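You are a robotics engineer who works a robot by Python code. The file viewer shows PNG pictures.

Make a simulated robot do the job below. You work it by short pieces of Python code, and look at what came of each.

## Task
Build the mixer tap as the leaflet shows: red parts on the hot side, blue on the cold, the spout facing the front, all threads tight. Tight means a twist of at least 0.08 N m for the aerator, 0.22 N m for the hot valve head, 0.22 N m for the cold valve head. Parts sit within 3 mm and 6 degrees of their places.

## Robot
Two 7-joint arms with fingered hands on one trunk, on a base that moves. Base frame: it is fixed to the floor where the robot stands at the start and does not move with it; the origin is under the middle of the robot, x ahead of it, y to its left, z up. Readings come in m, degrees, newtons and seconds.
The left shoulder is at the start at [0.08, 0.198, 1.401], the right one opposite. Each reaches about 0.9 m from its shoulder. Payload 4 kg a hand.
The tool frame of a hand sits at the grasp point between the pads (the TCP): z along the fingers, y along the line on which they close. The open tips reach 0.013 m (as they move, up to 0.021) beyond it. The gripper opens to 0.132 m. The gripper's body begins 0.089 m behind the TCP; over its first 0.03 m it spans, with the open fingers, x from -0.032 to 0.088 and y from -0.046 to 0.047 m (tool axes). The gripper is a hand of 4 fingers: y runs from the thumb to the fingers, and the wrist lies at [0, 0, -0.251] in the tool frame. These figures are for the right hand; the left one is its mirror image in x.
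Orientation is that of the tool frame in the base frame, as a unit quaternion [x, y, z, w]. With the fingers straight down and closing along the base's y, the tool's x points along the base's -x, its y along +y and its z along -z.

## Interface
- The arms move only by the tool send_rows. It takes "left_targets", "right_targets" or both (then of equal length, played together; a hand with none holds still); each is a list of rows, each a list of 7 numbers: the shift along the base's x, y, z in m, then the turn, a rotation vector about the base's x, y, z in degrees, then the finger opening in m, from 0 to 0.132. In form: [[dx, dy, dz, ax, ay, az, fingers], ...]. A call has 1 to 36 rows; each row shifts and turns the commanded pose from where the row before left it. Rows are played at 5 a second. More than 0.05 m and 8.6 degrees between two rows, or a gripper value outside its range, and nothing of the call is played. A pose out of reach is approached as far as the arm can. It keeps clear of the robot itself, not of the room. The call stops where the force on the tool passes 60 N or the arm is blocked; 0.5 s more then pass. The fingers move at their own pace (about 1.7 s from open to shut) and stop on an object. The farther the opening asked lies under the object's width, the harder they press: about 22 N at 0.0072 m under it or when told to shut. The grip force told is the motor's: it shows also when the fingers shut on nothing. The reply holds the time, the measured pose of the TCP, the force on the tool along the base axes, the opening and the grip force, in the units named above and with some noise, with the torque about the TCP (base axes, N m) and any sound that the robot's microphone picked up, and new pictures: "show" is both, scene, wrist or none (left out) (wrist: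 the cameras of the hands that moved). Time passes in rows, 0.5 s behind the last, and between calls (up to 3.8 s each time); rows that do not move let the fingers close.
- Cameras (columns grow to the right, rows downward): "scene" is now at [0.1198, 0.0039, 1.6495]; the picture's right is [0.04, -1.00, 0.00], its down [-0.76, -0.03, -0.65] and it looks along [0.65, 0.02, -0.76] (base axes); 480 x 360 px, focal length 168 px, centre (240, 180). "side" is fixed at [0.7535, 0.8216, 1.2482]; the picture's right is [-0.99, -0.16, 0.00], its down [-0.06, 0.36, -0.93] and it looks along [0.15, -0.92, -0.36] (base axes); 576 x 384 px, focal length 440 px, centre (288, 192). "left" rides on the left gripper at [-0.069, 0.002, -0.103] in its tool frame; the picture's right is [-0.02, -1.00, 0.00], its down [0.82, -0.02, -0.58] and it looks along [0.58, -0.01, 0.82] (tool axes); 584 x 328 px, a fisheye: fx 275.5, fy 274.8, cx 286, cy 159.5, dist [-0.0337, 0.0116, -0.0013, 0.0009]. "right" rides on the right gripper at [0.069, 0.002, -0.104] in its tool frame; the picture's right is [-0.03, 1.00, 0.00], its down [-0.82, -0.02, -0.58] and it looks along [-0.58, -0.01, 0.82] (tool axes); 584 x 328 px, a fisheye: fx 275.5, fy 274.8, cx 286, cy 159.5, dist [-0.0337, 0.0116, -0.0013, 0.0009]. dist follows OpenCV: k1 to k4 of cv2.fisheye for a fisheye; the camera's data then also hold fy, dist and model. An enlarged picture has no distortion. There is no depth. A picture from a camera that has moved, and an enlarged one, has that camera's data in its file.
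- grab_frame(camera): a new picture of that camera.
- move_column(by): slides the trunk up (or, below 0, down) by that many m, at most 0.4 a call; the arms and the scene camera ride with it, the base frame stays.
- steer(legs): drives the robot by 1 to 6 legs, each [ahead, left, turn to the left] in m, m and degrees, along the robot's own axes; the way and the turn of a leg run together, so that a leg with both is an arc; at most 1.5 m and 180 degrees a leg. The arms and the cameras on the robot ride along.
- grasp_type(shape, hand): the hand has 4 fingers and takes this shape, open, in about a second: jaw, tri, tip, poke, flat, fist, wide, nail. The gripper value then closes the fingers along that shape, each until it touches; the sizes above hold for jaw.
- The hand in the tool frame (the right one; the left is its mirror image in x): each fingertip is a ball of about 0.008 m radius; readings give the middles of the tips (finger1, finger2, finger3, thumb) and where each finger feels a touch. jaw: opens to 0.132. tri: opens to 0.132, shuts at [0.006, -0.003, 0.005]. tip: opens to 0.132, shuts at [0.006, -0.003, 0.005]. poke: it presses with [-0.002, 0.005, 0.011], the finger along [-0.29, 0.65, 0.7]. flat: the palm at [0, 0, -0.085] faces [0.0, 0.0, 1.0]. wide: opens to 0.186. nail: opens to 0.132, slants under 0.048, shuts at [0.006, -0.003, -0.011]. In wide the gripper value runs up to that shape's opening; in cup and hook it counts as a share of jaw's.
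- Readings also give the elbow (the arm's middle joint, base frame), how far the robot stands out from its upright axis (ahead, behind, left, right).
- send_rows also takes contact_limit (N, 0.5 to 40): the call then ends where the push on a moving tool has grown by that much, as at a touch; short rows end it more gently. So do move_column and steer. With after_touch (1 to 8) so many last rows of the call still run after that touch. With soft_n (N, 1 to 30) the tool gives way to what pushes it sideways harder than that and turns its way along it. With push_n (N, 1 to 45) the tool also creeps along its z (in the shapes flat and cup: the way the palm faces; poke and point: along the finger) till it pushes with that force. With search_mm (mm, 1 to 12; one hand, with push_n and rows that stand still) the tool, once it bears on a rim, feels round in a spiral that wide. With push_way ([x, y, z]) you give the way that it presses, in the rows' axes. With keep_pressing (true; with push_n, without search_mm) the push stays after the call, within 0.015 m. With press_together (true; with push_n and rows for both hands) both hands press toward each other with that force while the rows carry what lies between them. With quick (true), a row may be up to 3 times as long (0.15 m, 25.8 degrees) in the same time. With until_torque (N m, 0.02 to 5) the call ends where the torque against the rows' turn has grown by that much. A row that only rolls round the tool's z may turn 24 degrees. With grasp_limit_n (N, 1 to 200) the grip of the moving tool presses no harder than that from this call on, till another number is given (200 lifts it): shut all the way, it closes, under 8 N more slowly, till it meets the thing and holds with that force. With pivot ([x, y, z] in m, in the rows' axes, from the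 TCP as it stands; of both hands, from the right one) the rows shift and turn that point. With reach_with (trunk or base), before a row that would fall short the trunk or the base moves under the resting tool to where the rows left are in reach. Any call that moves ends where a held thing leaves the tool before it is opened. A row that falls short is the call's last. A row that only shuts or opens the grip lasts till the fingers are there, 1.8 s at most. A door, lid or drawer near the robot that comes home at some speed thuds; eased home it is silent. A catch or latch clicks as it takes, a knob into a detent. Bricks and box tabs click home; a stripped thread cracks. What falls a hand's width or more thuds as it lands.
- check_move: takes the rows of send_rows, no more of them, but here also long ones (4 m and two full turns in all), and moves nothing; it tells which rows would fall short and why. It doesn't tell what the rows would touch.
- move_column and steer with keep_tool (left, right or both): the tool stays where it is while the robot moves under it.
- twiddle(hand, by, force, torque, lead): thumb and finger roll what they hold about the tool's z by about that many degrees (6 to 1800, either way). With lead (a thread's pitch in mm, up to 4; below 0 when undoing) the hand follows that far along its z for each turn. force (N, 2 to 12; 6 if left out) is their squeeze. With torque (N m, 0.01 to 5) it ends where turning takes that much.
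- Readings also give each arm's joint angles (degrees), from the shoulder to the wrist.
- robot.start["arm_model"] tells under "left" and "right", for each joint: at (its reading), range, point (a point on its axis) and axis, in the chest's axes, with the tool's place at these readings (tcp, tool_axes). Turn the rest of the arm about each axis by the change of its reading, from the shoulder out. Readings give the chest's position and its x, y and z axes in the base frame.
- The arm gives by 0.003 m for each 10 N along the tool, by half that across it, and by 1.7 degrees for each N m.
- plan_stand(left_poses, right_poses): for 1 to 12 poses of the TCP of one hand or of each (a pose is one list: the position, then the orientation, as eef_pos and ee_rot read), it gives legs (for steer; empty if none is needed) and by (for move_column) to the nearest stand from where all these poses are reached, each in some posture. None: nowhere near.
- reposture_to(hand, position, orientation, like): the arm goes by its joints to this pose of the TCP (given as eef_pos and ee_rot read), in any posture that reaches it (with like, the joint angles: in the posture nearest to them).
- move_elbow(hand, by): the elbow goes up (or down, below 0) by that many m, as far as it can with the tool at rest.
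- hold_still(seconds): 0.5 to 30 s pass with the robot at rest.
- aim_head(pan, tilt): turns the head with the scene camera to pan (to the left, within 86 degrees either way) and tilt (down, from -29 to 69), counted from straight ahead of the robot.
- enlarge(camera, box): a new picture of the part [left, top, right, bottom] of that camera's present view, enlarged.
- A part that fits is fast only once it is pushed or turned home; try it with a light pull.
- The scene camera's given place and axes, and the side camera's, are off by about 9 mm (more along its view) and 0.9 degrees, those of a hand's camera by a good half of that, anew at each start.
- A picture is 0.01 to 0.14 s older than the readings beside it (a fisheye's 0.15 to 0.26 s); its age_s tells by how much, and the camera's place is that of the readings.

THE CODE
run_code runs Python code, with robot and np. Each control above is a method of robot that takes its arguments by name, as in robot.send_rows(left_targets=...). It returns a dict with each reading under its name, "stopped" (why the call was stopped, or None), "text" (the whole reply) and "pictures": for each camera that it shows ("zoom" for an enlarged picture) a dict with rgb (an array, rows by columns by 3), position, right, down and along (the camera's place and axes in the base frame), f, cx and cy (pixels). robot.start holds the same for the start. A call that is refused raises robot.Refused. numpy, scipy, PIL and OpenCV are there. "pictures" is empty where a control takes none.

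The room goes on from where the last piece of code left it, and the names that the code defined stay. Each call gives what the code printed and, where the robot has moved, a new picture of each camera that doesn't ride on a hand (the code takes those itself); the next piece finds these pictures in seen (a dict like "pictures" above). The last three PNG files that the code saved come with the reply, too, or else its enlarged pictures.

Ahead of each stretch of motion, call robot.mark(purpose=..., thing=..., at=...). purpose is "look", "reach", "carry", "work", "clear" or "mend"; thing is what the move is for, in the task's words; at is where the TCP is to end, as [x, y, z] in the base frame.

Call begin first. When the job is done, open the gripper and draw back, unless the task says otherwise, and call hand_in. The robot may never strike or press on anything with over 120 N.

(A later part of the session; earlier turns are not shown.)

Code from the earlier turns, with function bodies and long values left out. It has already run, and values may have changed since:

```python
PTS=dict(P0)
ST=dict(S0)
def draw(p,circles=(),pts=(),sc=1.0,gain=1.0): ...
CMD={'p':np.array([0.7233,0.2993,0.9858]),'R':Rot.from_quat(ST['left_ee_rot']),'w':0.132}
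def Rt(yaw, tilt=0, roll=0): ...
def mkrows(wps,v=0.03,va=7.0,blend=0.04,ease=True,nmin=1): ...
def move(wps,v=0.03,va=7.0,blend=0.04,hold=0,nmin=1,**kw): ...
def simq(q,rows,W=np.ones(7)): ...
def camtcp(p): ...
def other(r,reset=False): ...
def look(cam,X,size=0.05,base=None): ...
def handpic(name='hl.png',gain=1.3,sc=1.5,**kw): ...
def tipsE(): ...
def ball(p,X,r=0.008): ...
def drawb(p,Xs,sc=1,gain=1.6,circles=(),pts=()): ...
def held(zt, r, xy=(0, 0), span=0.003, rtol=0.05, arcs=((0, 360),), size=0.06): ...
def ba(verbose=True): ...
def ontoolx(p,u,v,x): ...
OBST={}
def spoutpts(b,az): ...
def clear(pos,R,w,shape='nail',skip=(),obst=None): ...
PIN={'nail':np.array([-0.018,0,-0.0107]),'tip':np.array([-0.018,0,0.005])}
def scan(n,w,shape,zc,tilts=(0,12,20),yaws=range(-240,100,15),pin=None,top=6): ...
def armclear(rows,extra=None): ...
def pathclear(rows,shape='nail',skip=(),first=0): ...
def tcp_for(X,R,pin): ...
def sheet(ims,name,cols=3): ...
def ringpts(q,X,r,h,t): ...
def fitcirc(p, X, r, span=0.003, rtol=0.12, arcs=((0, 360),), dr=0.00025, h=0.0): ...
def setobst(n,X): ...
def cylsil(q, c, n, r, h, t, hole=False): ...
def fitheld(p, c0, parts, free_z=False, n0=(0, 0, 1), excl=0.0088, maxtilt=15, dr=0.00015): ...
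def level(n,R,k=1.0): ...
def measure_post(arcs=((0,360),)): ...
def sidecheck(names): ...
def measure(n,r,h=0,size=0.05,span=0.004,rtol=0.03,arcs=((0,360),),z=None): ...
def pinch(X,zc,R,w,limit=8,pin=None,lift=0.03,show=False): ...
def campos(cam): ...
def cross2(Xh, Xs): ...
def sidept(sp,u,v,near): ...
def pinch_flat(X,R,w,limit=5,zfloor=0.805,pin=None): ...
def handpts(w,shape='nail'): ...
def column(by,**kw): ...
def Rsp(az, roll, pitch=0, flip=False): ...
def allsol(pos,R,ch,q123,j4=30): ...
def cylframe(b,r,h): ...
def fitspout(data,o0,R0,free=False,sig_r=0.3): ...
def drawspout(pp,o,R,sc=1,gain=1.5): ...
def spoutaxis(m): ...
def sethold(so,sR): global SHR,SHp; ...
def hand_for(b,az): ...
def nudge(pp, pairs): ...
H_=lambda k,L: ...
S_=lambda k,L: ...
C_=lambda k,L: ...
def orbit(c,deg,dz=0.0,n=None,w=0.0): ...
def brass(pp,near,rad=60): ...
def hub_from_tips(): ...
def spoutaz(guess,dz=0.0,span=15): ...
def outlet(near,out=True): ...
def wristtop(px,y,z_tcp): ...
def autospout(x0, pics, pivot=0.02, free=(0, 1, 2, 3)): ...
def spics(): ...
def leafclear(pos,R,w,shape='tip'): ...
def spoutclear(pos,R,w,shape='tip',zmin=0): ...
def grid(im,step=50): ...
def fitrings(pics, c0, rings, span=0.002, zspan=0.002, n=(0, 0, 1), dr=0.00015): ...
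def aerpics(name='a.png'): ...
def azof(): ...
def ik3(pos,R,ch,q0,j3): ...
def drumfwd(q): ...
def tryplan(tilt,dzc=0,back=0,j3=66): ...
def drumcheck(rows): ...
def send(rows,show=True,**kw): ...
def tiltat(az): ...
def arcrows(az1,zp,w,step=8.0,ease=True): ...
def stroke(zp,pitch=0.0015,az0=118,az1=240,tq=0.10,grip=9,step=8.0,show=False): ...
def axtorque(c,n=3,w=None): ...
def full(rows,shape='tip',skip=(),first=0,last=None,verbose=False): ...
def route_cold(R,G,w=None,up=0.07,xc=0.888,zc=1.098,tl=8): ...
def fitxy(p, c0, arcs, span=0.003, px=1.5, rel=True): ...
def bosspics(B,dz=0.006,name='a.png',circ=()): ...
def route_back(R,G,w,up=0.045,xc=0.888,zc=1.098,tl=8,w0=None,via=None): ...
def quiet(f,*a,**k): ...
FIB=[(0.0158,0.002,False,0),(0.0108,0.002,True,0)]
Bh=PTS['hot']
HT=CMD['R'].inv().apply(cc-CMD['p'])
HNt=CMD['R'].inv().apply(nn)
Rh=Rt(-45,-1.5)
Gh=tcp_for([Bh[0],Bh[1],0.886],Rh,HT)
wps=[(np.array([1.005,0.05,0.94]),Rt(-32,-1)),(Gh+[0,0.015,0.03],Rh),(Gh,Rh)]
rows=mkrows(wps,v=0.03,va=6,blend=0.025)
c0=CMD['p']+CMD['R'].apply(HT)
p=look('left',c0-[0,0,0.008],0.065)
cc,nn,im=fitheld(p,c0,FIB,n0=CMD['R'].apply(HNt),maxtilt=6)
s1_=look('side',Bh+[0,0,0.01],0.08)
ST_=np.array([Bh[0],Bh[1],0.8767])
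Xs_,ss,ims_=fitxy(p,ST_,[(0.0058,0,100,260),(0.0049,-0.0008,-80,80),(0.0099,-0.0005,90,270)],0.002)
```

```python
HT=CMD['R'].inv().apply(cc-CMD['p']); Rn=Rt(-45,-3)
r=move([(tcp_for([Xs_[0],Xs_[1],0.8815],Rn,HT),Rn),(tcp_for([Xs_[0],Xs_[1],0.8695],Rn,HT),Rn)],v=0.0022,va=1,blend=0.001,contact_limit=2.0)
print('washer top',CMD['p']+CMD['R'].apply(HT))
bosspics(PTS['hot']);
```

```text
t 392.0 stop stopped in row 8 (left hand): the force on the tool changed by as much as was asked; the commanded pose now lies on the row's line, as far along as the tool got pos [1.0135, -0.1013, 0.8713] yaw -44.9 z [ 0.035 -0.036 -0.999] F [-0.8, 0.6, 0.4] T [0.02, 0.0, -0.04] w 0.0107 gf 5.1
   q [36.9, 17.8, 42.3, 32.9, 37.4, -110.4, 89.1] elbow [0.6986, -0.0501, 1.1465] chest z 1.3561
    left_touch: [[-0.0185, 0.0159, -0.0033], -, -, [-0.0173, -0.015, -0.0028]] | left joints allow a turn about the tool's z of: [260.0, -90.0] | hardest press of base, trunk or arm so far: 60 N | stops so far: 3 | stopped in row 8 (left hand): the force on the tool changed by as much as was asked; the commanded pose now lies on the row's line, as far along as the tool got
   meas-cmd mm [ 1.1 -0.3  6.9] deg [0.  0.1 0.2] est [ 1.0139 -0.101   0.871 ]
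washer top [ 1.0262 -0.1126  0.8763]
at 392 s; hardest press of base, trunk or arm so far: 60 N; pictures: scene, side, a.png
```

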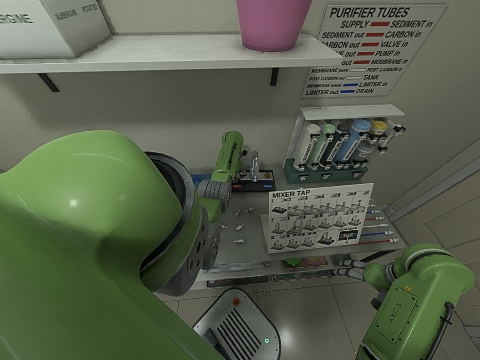

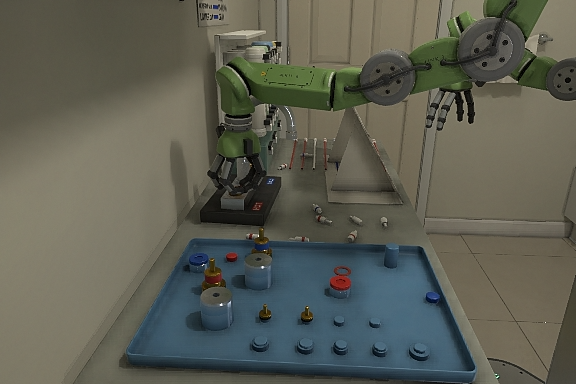

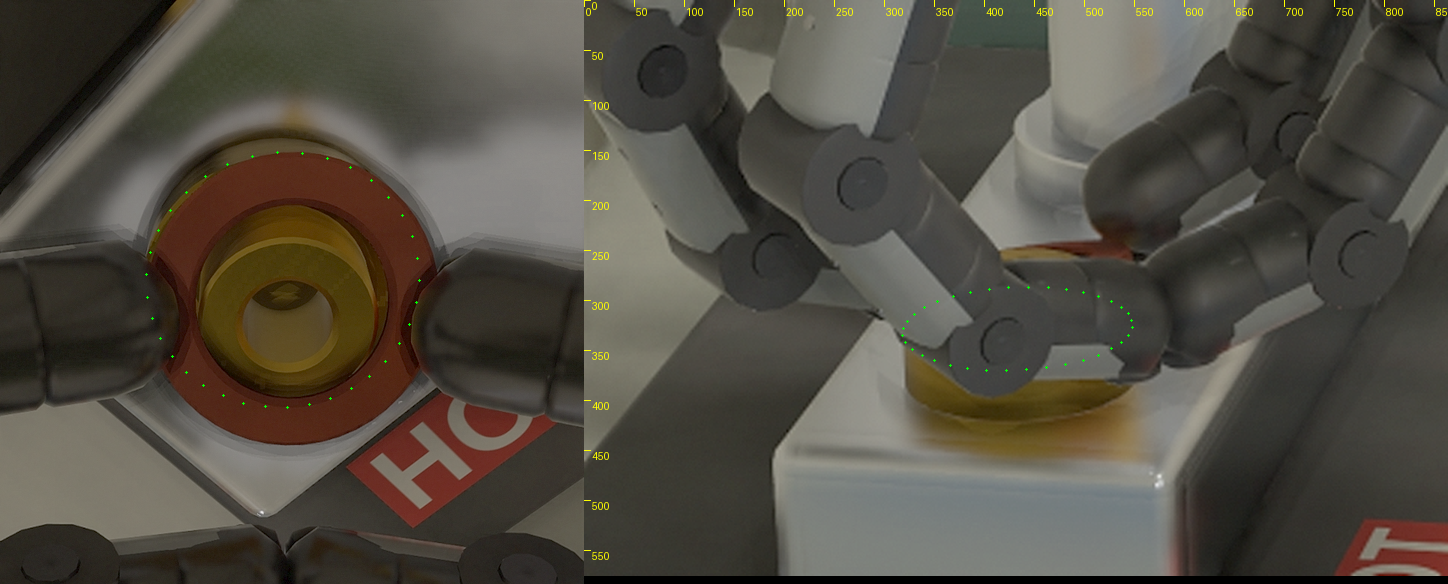

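```python
d=np.array([-0.0011,0.0007,0]); p0=CMD['p'].copy()
r=move([(p0+d+[0,0,0.0003],Rn),(p0+d+[0,0,-0.0065],Rn)],v=0.0012,blend=0.0003,contact_limit=2.5)
print('washer top',CMD['p']+CMD['R'].apply(HT))
bosspics(PTS['hot']);
```

```text
t 394.1 stop None pos [1.0125, -0.0982, 0.8664] yaw -44.9 z [ 0.037 -0.035 -0.999] F [-0.3, -1.4, 1.8] T [-0.02, -0.07, 0.0] w 0.0106 gf 5.1
   q [37.1, 17.8, 41.6, 33.0, 36.9, -109.2, 88.2] elbow [0.7013, -0.0476, 1.1421] chest z 1.3551
    left_touch: [[-0.0208, 0.0161, -0.0033], -, -, [-0.0171, -0.0152, -0.0022]] | left joints allow a turn about the tool's z of: [260.0, -90.0] | hardest press of base, trunk or arm so far: 60 N | stops so far: 3
   meas-cmd mm [-0.   2.3  1.1] deg [ 0.1 -0.   0.1] est [ 1.0128 -0.0992  0.865 ]
washer top [ 1.0251 -0.1108  0.8704]
at 394 s; hardest press of base, trunk or arm so far: 60 N; pictures: scene, side, a.png
```

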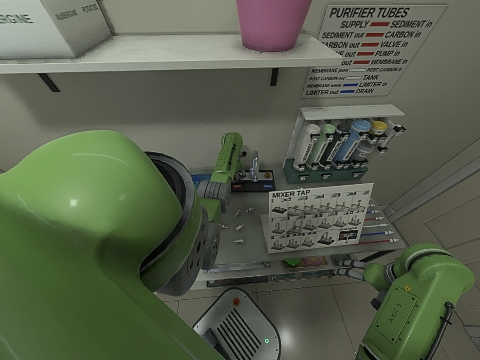

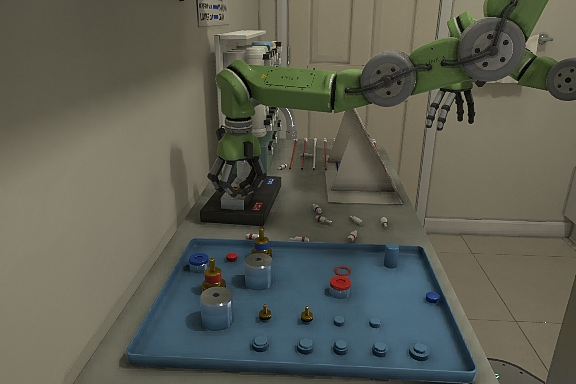

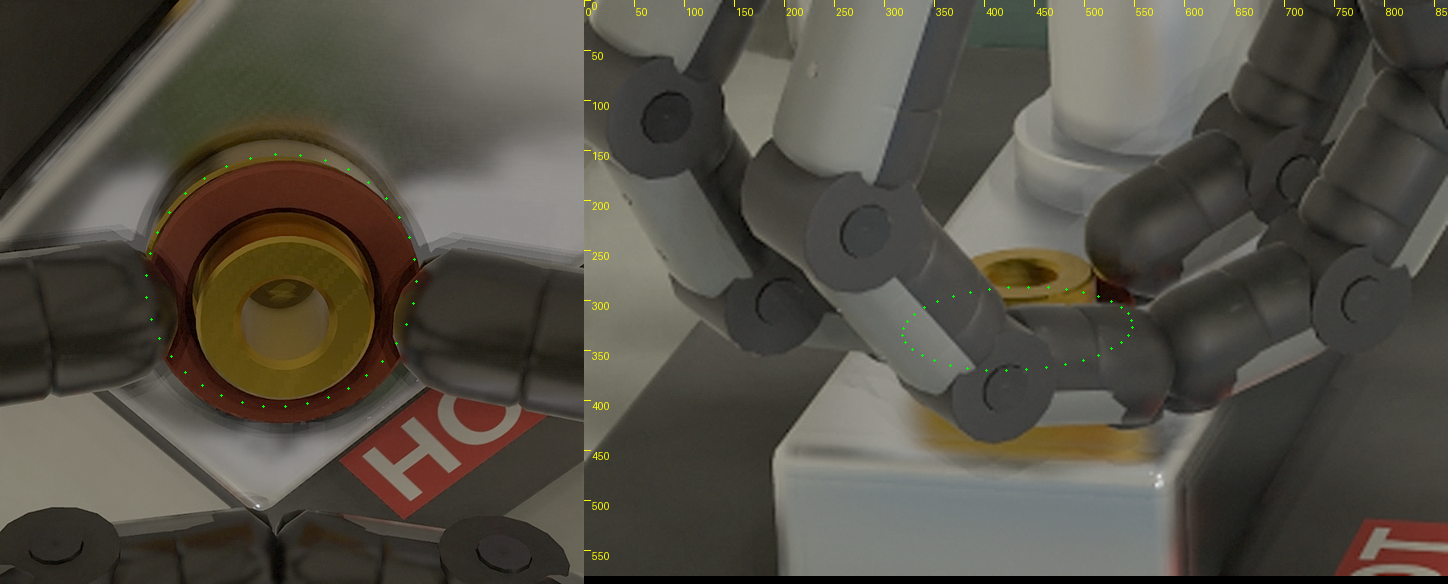

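```python
robot.mark(purpose='clear',thing='fibre washer (hot side)',at=[float(x) for x in CMD['p']+[0,0,0.03]])
r=send([[0,0,0.0003,0,0,0,0.042]])
bosspics(PTS['hot']);
Rf=Rt(-91,7); Xf=PTS['fibB'].copy(); Gf=tcp_for([Xf[0],Xf[1],0.8138],Rf,PIN['nail'])
p0=CMD['p']
rows=mkrows([(p0+[0,0,0.035],CMD['R']),(p0+[-0.03,0.06,0.055],Rt(-52,0)),(Gf+[0.03,-0.01,0.085],Rt(-87,6),0.040),(Gf+[0,0,0.04],Rf,0.040)],v=0.032,va=6,blend=0.025); full(rows,'nail',verbose=True);
```

```text
t 395.6 stop None pos [1.0114, -0.0991, 0.8654] yaw -44.9 z [ 0.036 -0.034 -0.999] F [0.4, -0.7, -0.7] T [-0.01, -0.03, 0.01] w 0.0415 gf 0.0
   q [37.1, 17.7, 41.6, 33.0, 36.9, -109.2, 88.3] elbow [0.698, -0.0479, 1.1417] chest z 1.3551
    left joints allow a turn about the tool's z of: [260.0, -90.0] | hardest press of base, trunk or arm so far: 60 N | stops so far: 3
   meas-cmd mm [-1.1  0.5 -0.4] deg [0.1 0.1 0.1] est [ 1.0124 -0.099   0.8652]
0 [ 1.012 -0.099  0.877] [ 14  23 216  66 137 238 147 168 313 567] [  37   17   44   33   38 -111   89] tap_hot
1 [ 1.009 -0.092  0.896] [ 28  27 224  80 143 218 142 162 309 556] [  38   15   48   34   40 -116   91] tap_hot
2 [ 0.999 -0.072  0.909] [ 43  40 235 100 154 205 135 154 302 544] [  40   12   52   36   42 -121   89] tap_hot
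3 [ 0.985 -0.047  0.916] [ 63  59 239 121 166 198 126 143 291 530] [  42    8   55   38   44 -125   86] body
4 [ 0.966 -0.026  0.917] [ 79  77 238 137 175 196 114 127 274 513] [  44    3   59   41   46 -129   82] body
5 [ 0.943 -0.008  0.914] [ 73  95 236 150 183 200 101 109 253 493] [  46   -4   62   46   46 -131   77] headB
6 [0.92 0.01 0.91] [ 55 110 234 164 192 203  89  92 231 474] [  48  -10   64   50   47 -133   72] headB
7 [0.897 0.029 0.907] [ 44 121 227 180 201 207  80  76 210 456] [  50  -15   65   55   47 -134   66] headB
8 [0.874 0.047 0.903] [ 44 137 226 196 212 212  72  62 189 438] [  52  -20   66   60   47 -135   60] headB
9 [0.851 0.065 0.899] [ 45 157 229 214 223 220  68  50 168 421] [  55  -25   66   66   46 -135   53] headB
10 [0.827 0.083 0.896] [ 52 178 236 233 235 229  65  40 148 405] [  58  -29   65   71   46 -135   45] headB
11 [0.805 0.1   0.89 ] [ 65 200 246 252 247 241  65  34 129 392] [  61  -32   63   76   44 -135   37] shroudB
12 [0.786 0.111 0.875] [ 57 218 255 263 255 263  66  31 111 386] [  64  -34   60   81   41 -131   29] handleR
13 [0.772 0.116 0.855] [ 39 230 260 267 257 288  67  29  97 388] [  65  -35   55   83   38 -126   23] handleR
14 [0.765 0.119 0.845] [ 31 236 262 269 259 299  68  29  90 390] [  66  -36   53   84   36 -124   20] handleR
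rows 15 | hand: obst 14 (tap_hot,0) spout 23 leaf 216 | arm: spout 66 leaf 137 shelf 196 | trunk: back 65 drum 29 elbow 90 | reach 567 | q [  66  -36   53   84   36 -124   20]
at 396 s; hardest press of base, trunk or arm so far: 60 N; pictures: scene, side, a.png
```

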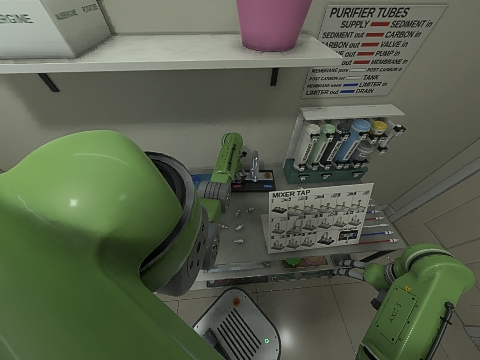

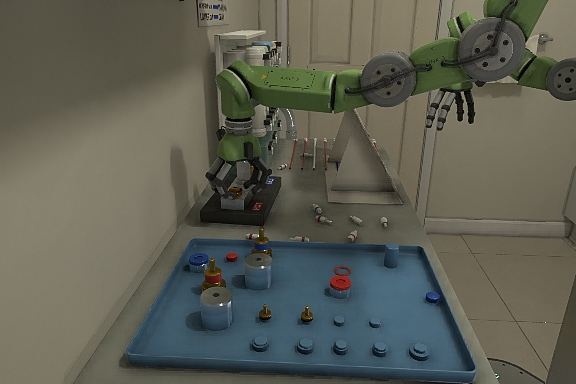

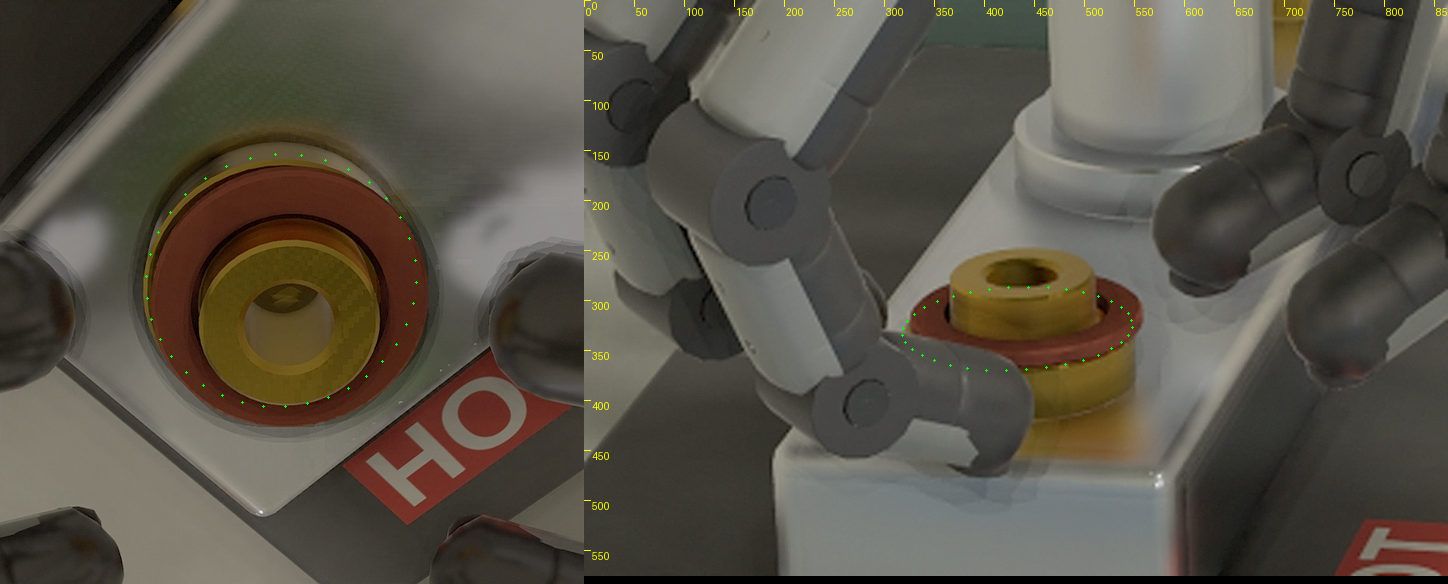

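```python
robot.mark(purpose='reach',thing='fibre washer',at=[float(x) for x in Gf])
r=send(rows)
X,im=measure('fibB',0.0158,h=0.002,size=0.06,rtol=0.01)
X2,im2=measure('handleR',0.018,h=0.023,size=0.07)
sheet([handpic(None,sc=1.3),im,im2],'a.png',3)
```

```text
t 399.7 stop None pos [0.7647, 0.1163, 0.8454] yaw -91.1 z [-0.002  0.116 -0.993] F [0.3, 0.5, -0.2] T [0.02, -0.01, -0.01] w 0.041 gf 0.0
   q [65.8, -36.2, 55.9, 81.7, 36.3, -122.8, 19.6] elbow [0.4789, -0.0211, 1.071] chest z 1.3518
    left joints allow a turn about the tool's z of: [200.0, -160.0] | hardest press of base, trunk or arm so far: 60 N | stops so far: 3
   meas-cmd mm [ 0.4 -2.1  0.1] deg [-0.4  0.1 -0.1] est [0.7654 0.1172 0.8454]
fibB [0.7651 0.0989 0.807 ] [ 0.2 -0.5  0. ] r 0.0159 s 5.6
handleR [0.7664 0.1676 0.828 ] [-0.1 -0.7  0. ] r 0.0176 s 5.8
at 400 s; hardest press of base, trunk or arm so far: 60 N; pictures: scene, side, a.png
```

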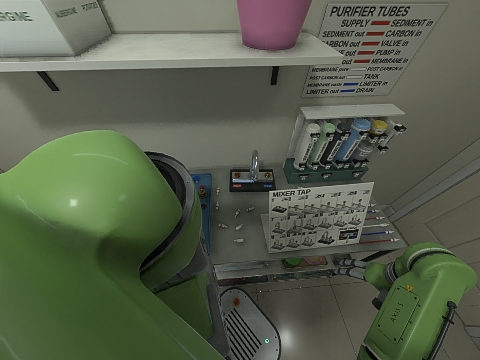

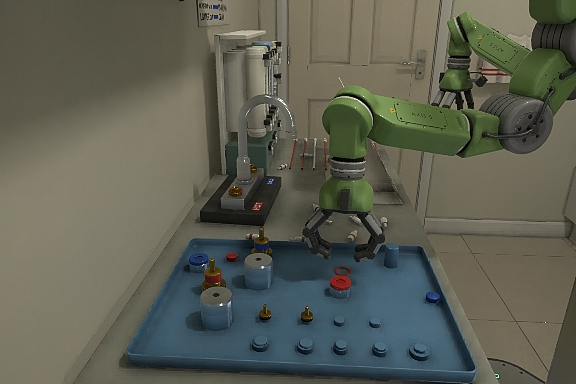

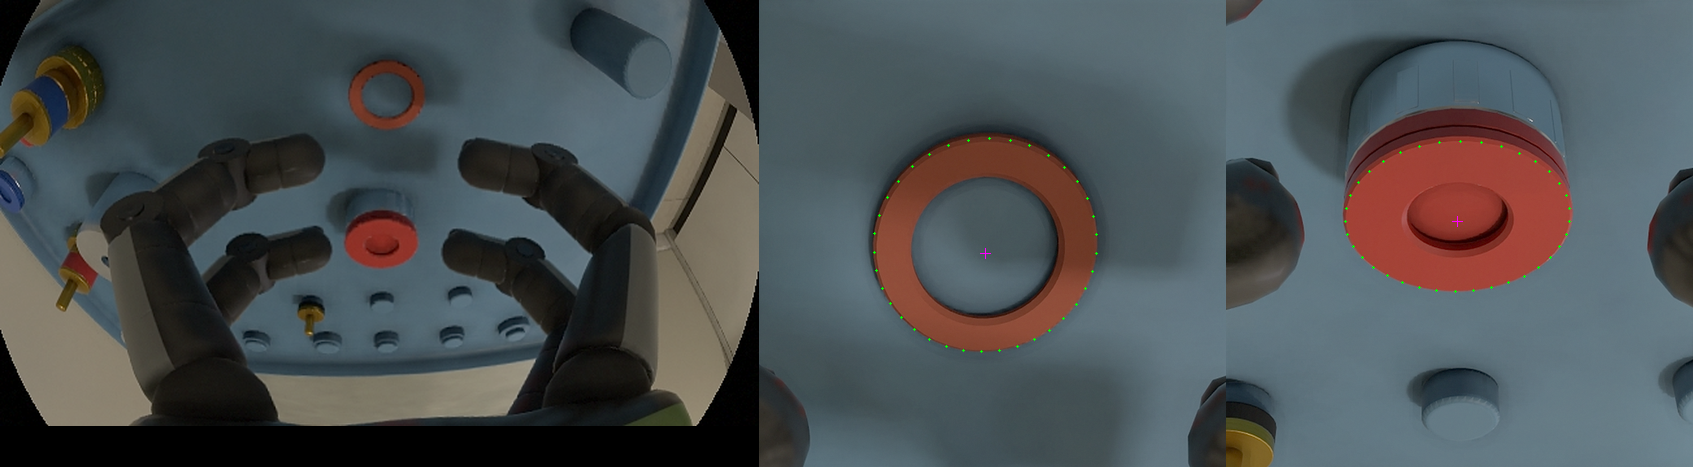

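```python
setobst('fibB',X); setobst('handleR',X2)
ok=pinch_flat(X+[0,-0.0008,0],Rf,0.040,limit=5)
if ok:
    r=send([[0,0,0.006,0,0,0,0.0],[0,0,0.008,0,0,0,0.0]],show=False); print(ST['left_touch'],ST['left_fingertips'])
c0=CMD['p']+CMD['R'].apply([-0.0173,0.0003,-0.0045])
p=look('left',c0,0.06); cc,nn,im=fitheld(p,c0,FIB,maxtilt=12); print(cc,cc-c0)
s1_=look('side',cc,0.08)
sheet([im,grid(draw(s1_,[(cc,0.0158)],[],1.5,1.4))],'a.png')
```

```text
t 402.8 stop stopped in row 6 (left hand): the force on the tool changed by as much as was asked; the commanded pose now lies on the row's line, as far along as the tool got pos [0.7638, 0.1178, 0.8032] yaw -91.2 z [ 0.008  0.123 -0.992] F [-0.1, 0.0, 1.3] T [-0.01, -0.01, 0.02] w 0.0401 gf 0.0
   q [65.8, -33.6, 49.6, 79.5, 30.7, -113.1, 14.8] elbow [0.4726, -0.0218, 1.0627] chest z 1.3518
    left_touch: [[-0.0233, 0.0236, -0.0026], -, -, -] | left joints allow a turn about the tool's z of: [190.0, -160.0] | hardest press of base, trunk or arm so far: 60 N | stops so far: 3 | stopped in row 6 (left hand): the force on the tool changed by as much as was asked; the commanded pose now lies on the row's line, as far along as the tool got
   meas-cmd mm [-0.5  1.3  1.8] deg [ 0.  -0.3 -0.1] est [0.7649 0.1185 0.8031]
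t 405.2 stop None pos [0.7636, 0.1175, 0.8031] yaw -91.1 z [ 0.007  0.121 -0.993] F [-0.9, 0.8, 2.9] T [-0.08, 0.04, -0.05] w 0.0122 gf 5.4
   q [65.8, -33.5, 49.6, 79.4, 30.8, -113.2, 14.8] elbow [0.4741, -0.0216, 1.0598] chest z 1.3519
    left_mean force: [-1.29, 0.01, 3.81] | left_touch: [[-0.0199, 0.0146, -0.0023], -, -, [-0.02, -0.0157, -0.003]] | left joints allow a turn about the tool's z of: [190.0, -160.0] | hardest press of base, trunk or arm so far: 60 N | stops so far: 3
   meas-cmd mm [-0.2 -0.3 -0.1] deg [-0.1  0.1  0. ] est [0.7647 0.1182 0.803 ]
[[-0.0182, 0.019, -0.0103], [0.0183, 0.0063, -0.0123], [0.0175, -0.0056, -0.0119], [-0.0194, -0.0198, -0.0107]]
[[-0.0187, 0.0148, -0.0031], None, None, [-0.0206, -0.0166, -0.0033]] [[-0.0183, 0.0203, -0.0099], [0.0183, 0.0063, -0.0123], [0.0175, -0.0056, -0.0119], [-0.0193, -0.0198, -0.0098]]
held c(tool mm) [-20.39  -0.2   -4.88] axis tilt [ 0.4 -1.6] score 5.5
[0.7638 0.0972 0.819 ] [-0.0006 -0.0031  0.    ]
at 406 s; hardest press of base, trunk or arm so far: 60 N; pictures: scene, side, a.png
```

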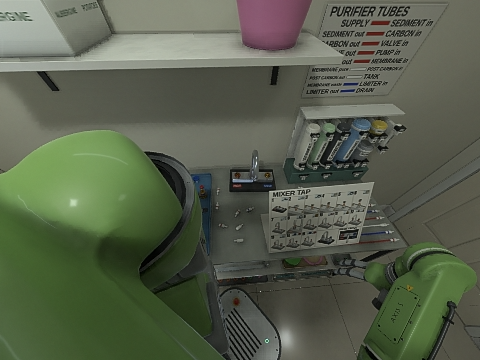

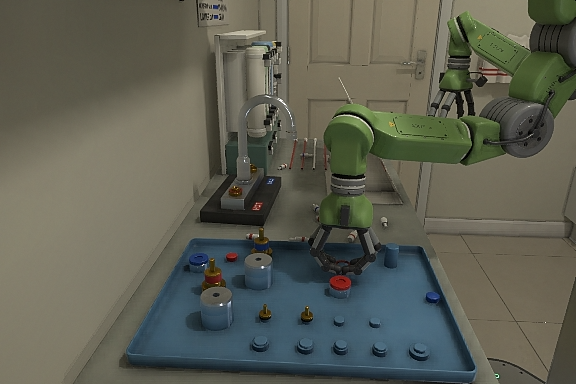

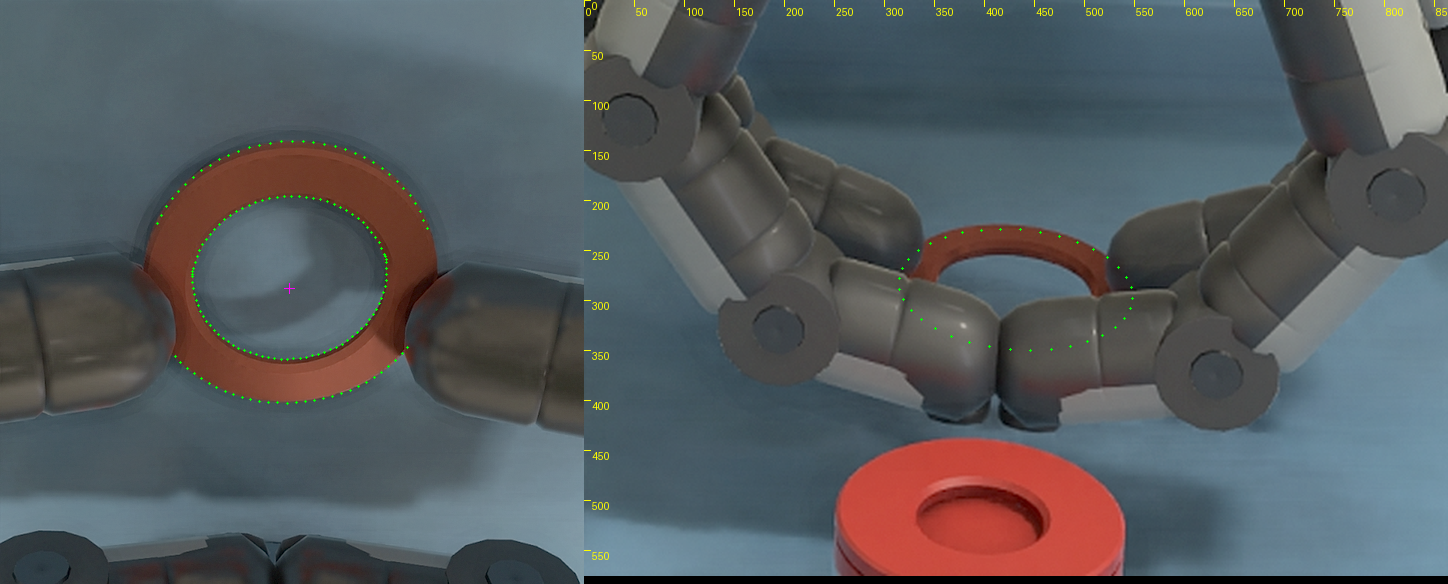

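```python
del OBST['fibB']
HT=CMD['R'].inv().apply(cc-CMD['p']); HNt=CMD['R'].inv().apply(nn)
Rc=Rt(-222,8); Bc=PTS['cold']; Gc=tcp_for([Bc[0],Bc[1],0.886],Rc,HT)
p0=CMD['p']
def jinfo(rows):
    qs=np.array(simq(ST['left_joint angles'],rows)); print('   jmin',np.round(qs.min(0)).astype(int),'jmax',np.round(qs.max(0)).astype(int))
for xc,zc,tl in ((0.885,1.08,11),(0.875,1.065,11),(0.865,1.05,10)):
    wps=[(p0+[0.003,-0.003,0.045],CMD['R']),(np.array([0.865,0.02,0.96]),Rt(-135,8)),(np.array([xc+0.003,-0.11,zc]),Rt(-175,tl)),(np.array([xc+0.008,-0.275,zc]),Rt(-195,tl)),(np.array([0.975,-0.305,1.0]),Rt(-215,10)),(Gc+[-0.01,-0.004,0.055],Rc),(Gc,Rc)]
    rows=mkrows(wps,v=0.032,va=7,blend=0.03); full(rows,'nail',first=1); jinfo(rows)
```

```text
rows 29 | hand: obst 7 (tap_cold,28) spout 12 leaf 82 | arm: spout 18 leaf 48 shelf 62 | trunk: back 46 drum 23 elbow 91 | reach 618 | q [  19   45    8   40   33 -101  -76]
   jmin [  11  -37    8   40   33 -162  -76] jmax [  65   45   90   82   68 -101   21]
rows 29 | hand: obst 7 (tap_cold,28) spout 12 leaf 67 | arm: spout 18 leaf 48 shelf 78 | trunk: back 42 drum 23 elbow 91 | reach 619 | q [  19   44    9   39   33 -101  -76]
   jmin [  11  -37    9   39   33 -160  -76] jmax [  65   44   87   82   66 -101   21]
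rows 29 | hand: obst 7 (tap_cold,28) spout 12 leaf 53 | arm: spout 19 leaf 49 shelf 91 | trunk: back 38 drum 23 elbow 91 | reach 619 | q [  19   45    9   39   33 -101  -76]
   jmin [  10  -37    9   39   33 -159  -76] jmax [  65   45   85   82   65 -101   21]
at 406 s; hardest press of base, trunk or arm so far: 60 N; pictures: none, as the robot has not moved
```

```python
xc,zc,tl=0.875,1.065,14
wps=[(p0+[0.003,-0.003,0.045],CMD['R']),(np.array([0.865,0.02,0.96]),Rt(-135,10)),(np.array([xc+0.003,-0.11,zc]),Rt(-170,tl)),(np.array([xc+0.008,-0.28,zc]),Rt(-180,tl)),(np.array([0.975,-0.315,1.01]),Rt(-200,10)),(Gc+[-0.005,-0.01,0.055],Rt(-218,8)),(Gc,Rc)]
rows=mkrows(wps,v=0.032,va=7,blend=0.03); full(rows,'nail',first=1,verbose=True); jinfo(rows)
```

```text
0 [0.765 0.117 0.829] [9000 9000  263  265  257  317   68   29   91  402] [  65  -36   53   81   33 -118   17] 
1 [0.769 0.113 0.852] [ 34 229 257 264 256 294  65  26  94 389] [  65  -37   57   82   36 -123   21] handleR
2 [0.779 0.103 0.873] [ 57 218 245 256 250 273  60  23  98 378] [  62  -37   60   83   38 -127   20] handleR
3 [0.794 0.089 0.889] [ 80 204 230 243 239 255  56  23 106 373] [  59  -37   62   82   40 -130   18] handleR
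4 [0.809 0.074 0.904] [ 88 191 215 231 228 237  53  24 115 371] [  56  -35   63   82   41 -133   16] headB
5 [0.824 0.06  0.919] [ 88 180 202 220 218 219  51  27 126 370] [  53  -34   65   81   43 -135   14] headB
6 [0.839 0.045 0.934] [ 95 170 190 211 210 202  51  31 138 370] [  50  -32   66   80   45 -138   11] headB
7 [0.854 0.03  0.949] [104 154 179 204 202 184  52  36 150 372] [  47  -30   68   78   47 -140    9] headB
8 [0.864 0.012 0.966] [121 134 166 199 194 167  51  39 159 370] [  45  -29   70   77   49 -143    7] headB
9 [ 0.868 -0.01   0.984] [144 114 151 198 187 151  47  39 162 362] [  41  -29   72   77   51 -146    6] headB
10 [ 0.87  -0.034  1.004] [171  94 138 201 181 136  43  39 165 354] [  38  -29   75   77   53 -149    5] headB
11 [ 0.873 -0.058  1.023] [199  78 128 207 177 121  40  41 169 349] [  34  -29   79   76   56 -152    4] headB
12 [ 0.875 -0.082  1.042] [212  65 122 215 175 107  39  44 175 347] [  31  -29   82   74   58 -154    3] tap_hot
13 [ 0.877 -0.107  1.058] [223  54 108 220 171  97  40  49 181 347] [  28  -27   84   72   60 -156    2] tap_hot
14 [ 0.879 -0.136  1.065] [230  37  93 218 162  92  43  57 187 355] [  24  -25   85   69   60 -157    3] tap_hot
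15 [ 0.88  -0.167  1.065] [230  25  82 213 149  92  49  67 195 367] [  19  -22   84   66   59 -156    5] tap_post
16 [ 0.881 -0.197  1.065] [229  21  78 209 137  91  57  78 203 380] [  15  -18   82   63   57 -155    6] tap_post
17 [ 0.881 -0.228  1.065] [230  25  75 207 126  91  69  89 213 396] [  12  -14   80   61   56 -154    7] tap_post
18 [ 0.883 -0.258  1.064] [227  35  73 206 117  90  83 101 224 413] [   9   -9   77   58   55 -153    7] tap_cold
19 [ 0.894 -0.28   1.058] [216  43  71 195 103  87 101 114 239 435] [   7   -3   72   56   53 -150    3] tap_cold
20 [ 0.916 -0.293  1.045] [194  38  69 175  86  84 122 131 260 462] [   9    5   63   55   52 -146   -6] tap_cold
21 [ 0.941 -0.302  1.03 ] [170  33  76 152  71  89 143 149 282 491] [  10   12   55   53   50 -141  -16] tap_cold
22 [ 0.966 -0.31   1.014] [148  39  92 131  61 102 163 167 303 521] [  12   20   46   51   48 -135  -26] tap_cold
23 [ 0.988 -0.312  0.994] [125  45 111 110  56 120 179 183 319 546] [  14   26   38   49   45 -129  -37] tap_cold
24 [ 1.009 -0.309  0.972] [ 97  35 134  88  54 142 192 196 334 568] [  16   31   31   46   42 -122  -48] tap_cold
25 [ 1.027 -0.306  0.948] [ 71  24 159  68  56 165 204 210 348 590] [  17   37   23   43   40 -116  -59] tap_cold
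26 [ 1.038 -0.301  0.921] [ 44  28 178  47  55 192 212 219 356 606] [  18   41   17   40   37 -109  -68] tap_cold
27 [ 1.042 -0.297  0.896] [ 19  27 190  28  51 217 216 224 358 615] [  19   43   13   38   34 -103  -73] tap_cold
28 [ 1.043 -0.294  0.884] [  7  26 196  19  50 229 217 226 359 619] [  19   44   11   37   33 -100  -76] tap_cold
rows 29 | hand: obst 7 (tap_cold,28) spout 21 leaf 69 | arm: spout 19 leaf 50 shelf 84 | trunk: back 39 drum 23 elbow 91 | reach 619 | q [  19   44   11   37   33 -100  -76]
   jmin [   7  -37   11   37   33 -157  -76] jmax [  65   44   85   83   60 -100   21]
at 406 s; hardest press of base, trunk or arm so far: 60 N; pictures: none, as the robot has not moved
```

```python
Rc=Rt(-110,8.5); Gc=tcp_for([Bc[0],Bc[1],0.886],Rc,HT)
for xc,zc,tl,ym in ((0.875,1.075,14,-130),(0.865,1.07,14,-125),(0.875,1.07,16,-140)):
    wps=[(p0+[0.003,-0.003,0.045],CMD['R']),(np.array([0.865,0.02,0.96]),Rt((ym-91)/2,11)),(np.array([xc+0.003,-0.11,zc]),Rt(ym,tl)),(np.array([xc+0.012,-0.265,zc]),Rt(ym,tl)),(np.array([0.985,-0.285,1.02]),Rt(-115,10)),(Gc+[-0.008,-0.004,0.06],Rc),(Gc,Rc)]
    rows=mkrows(wps,v=0.032,va=7,blend=0.03); full(rows+[[0,0,-0.016,0,0,0,0]],'nail',first=1,last=-1); jinfo(rows)
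print(robot.check_move(left_targets=rows+[[0,0,-0.017,0,0,0,0]])['text'])
```

```text
rows 28 | hand: obst 7 (tap_cold,26) spout 16 leaf 62 | arm: spout 31 leaf 58 shelf 65 | trunk: back 39 drum 23 elbow 91 | reach 639 | q [ 17  54   6  22  21 -99  39]
   jmin [   6  -37   10   24   23 -164   17] jmax [  65   51   95   82   59 -104   61]
rows 28 | hand: obst 7 (tap_cold,26) spout 16 leaf 51 | arm: spout 29 leaf 60 shelf 73 | trunk: back 35 drum 23 elbow 91 | reach 642 | q [ 17  56   2  21  20 -97  38]
   jmin [   6  -37    8   23   22 -163   17] jmax [  65   53   95   82   58 -102   66]
rows 28 | hand: obst 7 (tap_cold,26) spout 16 leaf 61 | arm: spout 32 leaf 59 shelf 71 | trunk: back 37 drum 23 elbow 91 | reach 639 | q [ 17  53   8  20  21 -99  39]
   jmin [   5  -37   13   21   23 -159   17] jmax [  65   50   91   82   53 -103   55]
every row is in reach
left fingertips at the last pose, as now bent (base frame): [[1.047, -0.286, 0.874], [1.046, -0.248, 0.881], [1.035, -0.244, 0.881], [1.009, -0.273, 0.874]]
at 406 s; hardest press of base, trunk or arm so far: 60 N; pictures: scene, side
```

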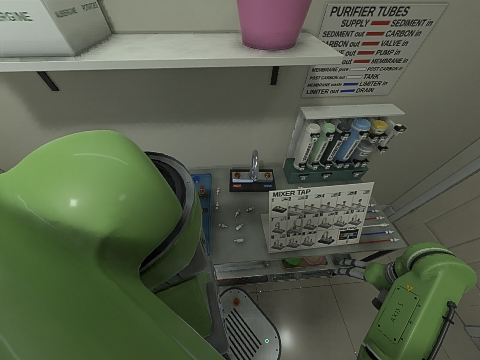

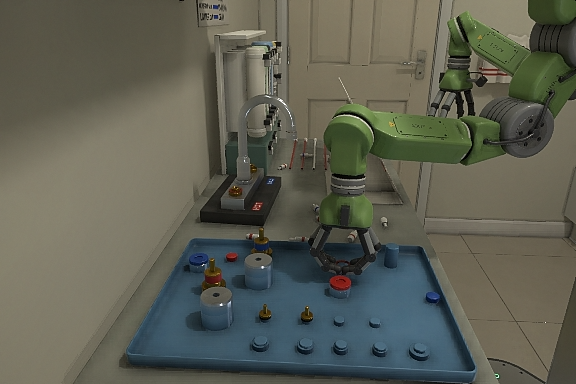

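```python
xc,zc,tl,ym=0.878,1.074,18,-142
wps=[(p0+[0.003,-0.003,0.045],CMD['R']),(np.array([0.87,0.02,0.96]),Rt((ym-91)/2,11)),(np.array([xc+0.003,-0.11,zc]),Rt(ym,tl)),(np.array([xc+0.012,-0.27,zc]),Rt(ym,tl)),(np.array([0.985,-0.29,1.02]),Rt(-115,10)),(Gc+[-0.008,-0.004,0.06],Rc),(Gc,Rc)]
rows=mkrows(wps,v=0.032,va=7,blend=0.03); T=full(rows,'nail',first=1); jinfo(rows); print(T[:,1].round())
if T[:-5,1].min()>=17 and T[:,5:9].min()>18:
    robot.mark(purpose='carry',thing='fibre washer (cold side)',at=[float(x) for x in Gc-[0,0,0.015]])
    r=send(rows)
    c0=CMD['p']+CMD['R'].apply(HT)
    p=look('left',c0-[0,0,0.008],0.065); cc,nn,im=fitheld(p,c0,FIB,n0=CMD['R'].apply(HNt),maxtilt=6); print(cc,cc-c0,nn)
    s1_=look('side',Bc+[0,0,0.01],0.08)
    ST_=np.array([Bc[0],Bc[1],0.8767])
    SEATTOP=[(0.0058,0,100,260),(0.0049,-0.0008,-80,80),(0.0099,-0.0005,90,270)]
    Xs_,ss,ims_=fitxy(p,ST_,SEATTOP,0.003); print(Xs_,ss,'diff mm',np.round((Xs_-cc)*1000,1))
    sheet([im,ims_,grid(draw(s1_,[(Bc,0.0158),(Xs_,0.01,(255,0,0)),(cc,0.0158,(0,255,255))],[],1.25,1.4))],'a.png',3)
```

```text
rows 28 | hand: obst 7 (tap_cold,27) spout 16 leaf 65 | arm: spout 40 leaf 62 shelf 72 | trunk: back 38 drum 23 elbow 91 | reach 634 | q [  17   50   13   21   23 -103   41]
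   jmin [   4  -37   13   21   23 -159   17] jmax [  65   50   90   82   51 -103   55]
[9000.  228.  212.  191.  172.  153.  135.  121.  113.   89.   69.   56.   51.   40.   27.   24.   32.   43.   44.   36.   36.   37.   37.   38.   30.   22.   17.   16.]
t 412.4 stop None pos [1.0371, -0.2614, 0.8825] yaw -110.2 z [ 0.045  0.141 -0.989] F [-0.1, -0.9, 0.7] T [0.0, -0.04, 0.02] w 0.011 gf 3.5
   q [17.8, 61.8, 0.6, 15.9, 20.3, -95.3, 37.5] elbow [0.765, -0.1609, 1.2335] chest z 1.3554
    left_touch: [[-0.0203, 0.0158, -0.0018], -, -, [-0.0206, -0.0147, -0.0036]] | left joints allow a turn about the tool's z of: [210.0, -130.0] | hardest press of base, trunk or arm so far: 60 N | stops so far: 3
   meas-cmd mm [ 2.6 -0.3 -1.9] deg [ 0.1  0.3 -0.1] est [ 1.0369 -0.2609  0.8827]
held c(tool mm) [-20.62   0.46  -4.92] axis tilt [ 1.4 -2.6] score 4.7
[ 1.0301 -0.2809  0.8845] [ 0.0005 -0.0004  0.    ] [ 0.0244 -0.0448  0.9987]
[ 1.0288 -0.2791  0.8767] 4.698962518505724 diff mm [-1.2  1.8 -7.8]
at 412 s; hardest press of base, trunk or arm so far: 60 N; pictures: scene, side, a.png
```

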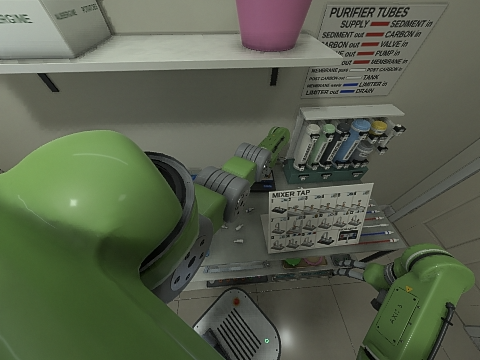

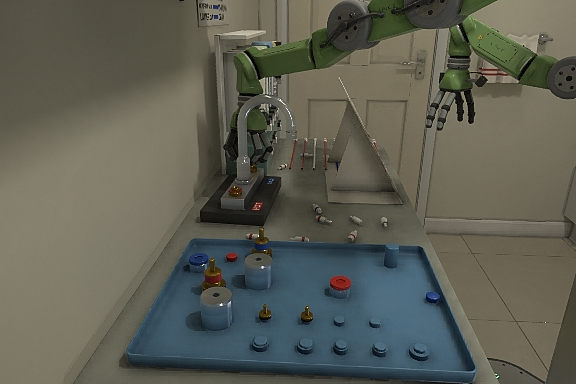

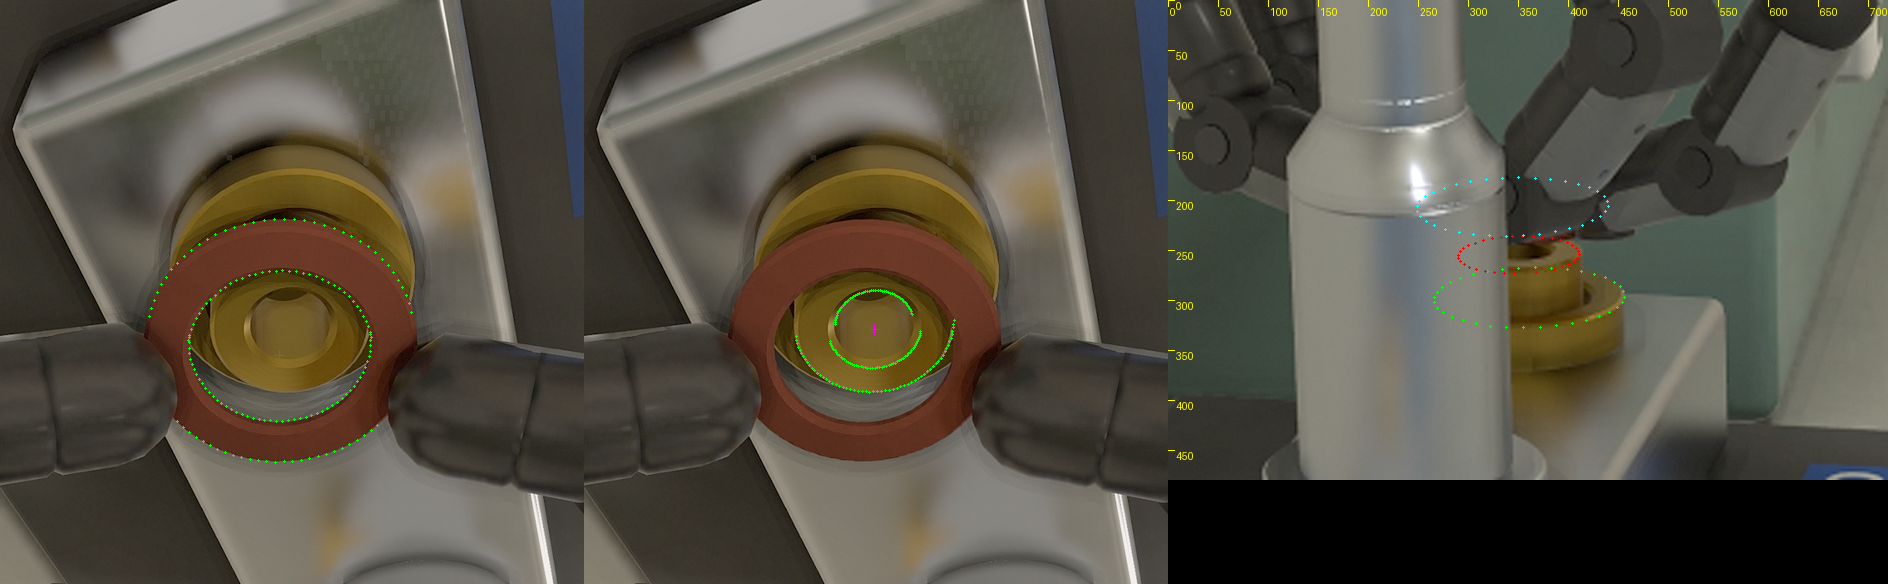

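```python
HT=CMD['R'].inv().apply(cc-CMD['p']); HNt=CMD['R'].inv().apply(nn); Rn=Rt(-110,7)
r=move([(tcp_for([Xs_[0],Xs_[1],0.8812],Rn,HT),Rn)],v=0.002,va=1,nmin=2)
c0=CMD['p']+CMD['R'].apply(HT)
p=look('left',c0-[0,0,0.004],0.06); cc,nn,im=fitheld(p,c0,FIB,n0=CMD['R'].apply(HNt),maxtilt=4); print(cc,cc-c0,nn)
Xs_,ss,ims_=fitxy(p,Xs_,SEATTOP,0.002); print(Xs_,ss,'diff mm',np.round((Xs_-cc)*1000,1))
sheet([im,ims_],'a.png',3)
```

```text
t 413.7 stop None pos [1.0356, -0.2596, 0.8777] yaw -110.2 z [ 0.041  0.116 -0.992] F [0.4, -0.1, 0.6] T [0.02, -0.01, -0.01] w 0.011 gf 2.9
   q [18.4, 58.2, 4.7, 16.2, 21.8, -95.8, 36.8] elbow [0.7616, -0.1599, 1.2222] chest z 1.3554
    left_touch: [[-0.0205, 0.0163, -0.002], -, -, [-0.0204, -0.0144, -0.0029]] | left joints allow a turn about the tool's z of: [210.0, -130.0] | hardest press of base, trunk or arm so far: 60 N | stops so far: 3
   meas-cmd mm [ 0.5 -0.4 -1.2] deg [ 0.1  0.1 -0.1] est [ 1.0358 -0.2593  0.8783]
held c(tool mm) [-20.63  -0.01  -4.92] axis tilt [ 0.4 -0.8] score 4.7
[ 1.0286 -0.2791  0.8806] [-0.0004  0.0001  0.    ] [ 0.0068 -0.0146  0.9999]
[ 1.0287 -0.2798  0.8767] 4.498513748419944 diff mm [ 0.1 -0.7 -3.9]
at 414 s; hardest press of base, trunk or arm so far: 60 N; pictures: scene, side, a.png
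```

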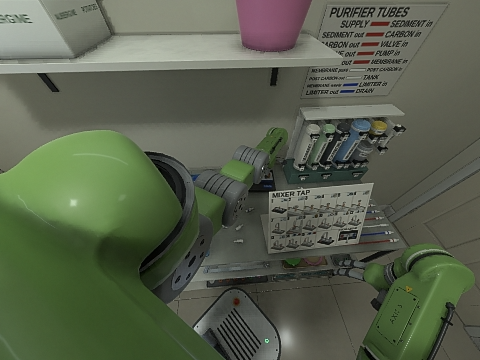

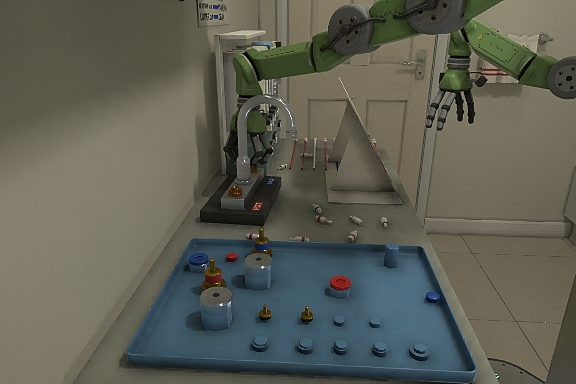

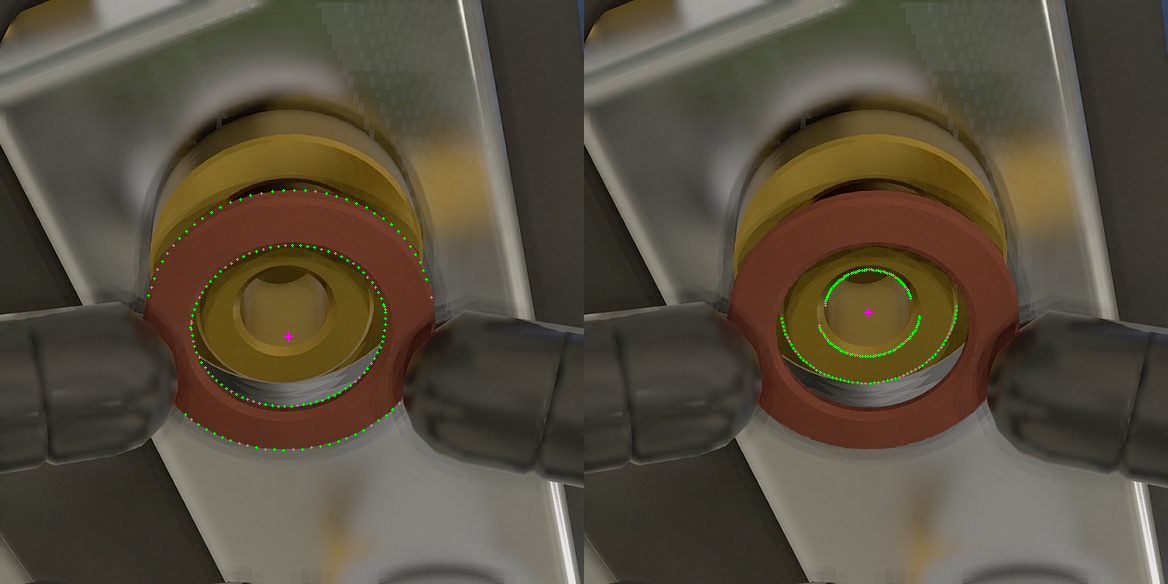

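```python
p0=CMD['p'].copy(); d=np.array([0.0002,-0.0006,0])
r=move([(p0+d+[0,0,-0.001],Rn),(p0+d+[0,0,-0.0105],Rn)],v=0.0016,blend=0.0003,contact_limit=2.5)
print('washer top',CMD['p']+CMD['R'].apply(HT))
bosspics(PTS['cold']);
```

```text
t 416.1 stop None pos [1.0358, -0.2616, 0.8684] yaw -110.2 z [ 0.044  0.115 -0.992] F [1.1, 0.1, -0.3] T [-0.05, -0.02, 0.0] w 0.011 gf 2.9
   q [18.3, 63.1, -3.4, 17.0, 20.4, -92.5, 35.8] elbow [0.7658, -0.156, 1.2264] chest z 1.3554
    left_touch: [[-0.02, 0.0158, -0.0033], -, -, [-0.0207, -0.0148, -0.0022]] | left joints allow a turn about the tool's z of: [200.0, -130.0] | hardest press of base, trunk or arm so far: 60 N | stops so far: 3
   meas-cmd mm [ 0.1 -0.5  0.6] deg [ 0.1 -0.1 -0.1] est [ 1.0361 -0.2601  0.868 ]
washer top [ 1.0293 -0.28    0.8703]
at 416 s; hardest press of base, trunk or arm so far: 60 N; pictures: scene, side, a.png
```

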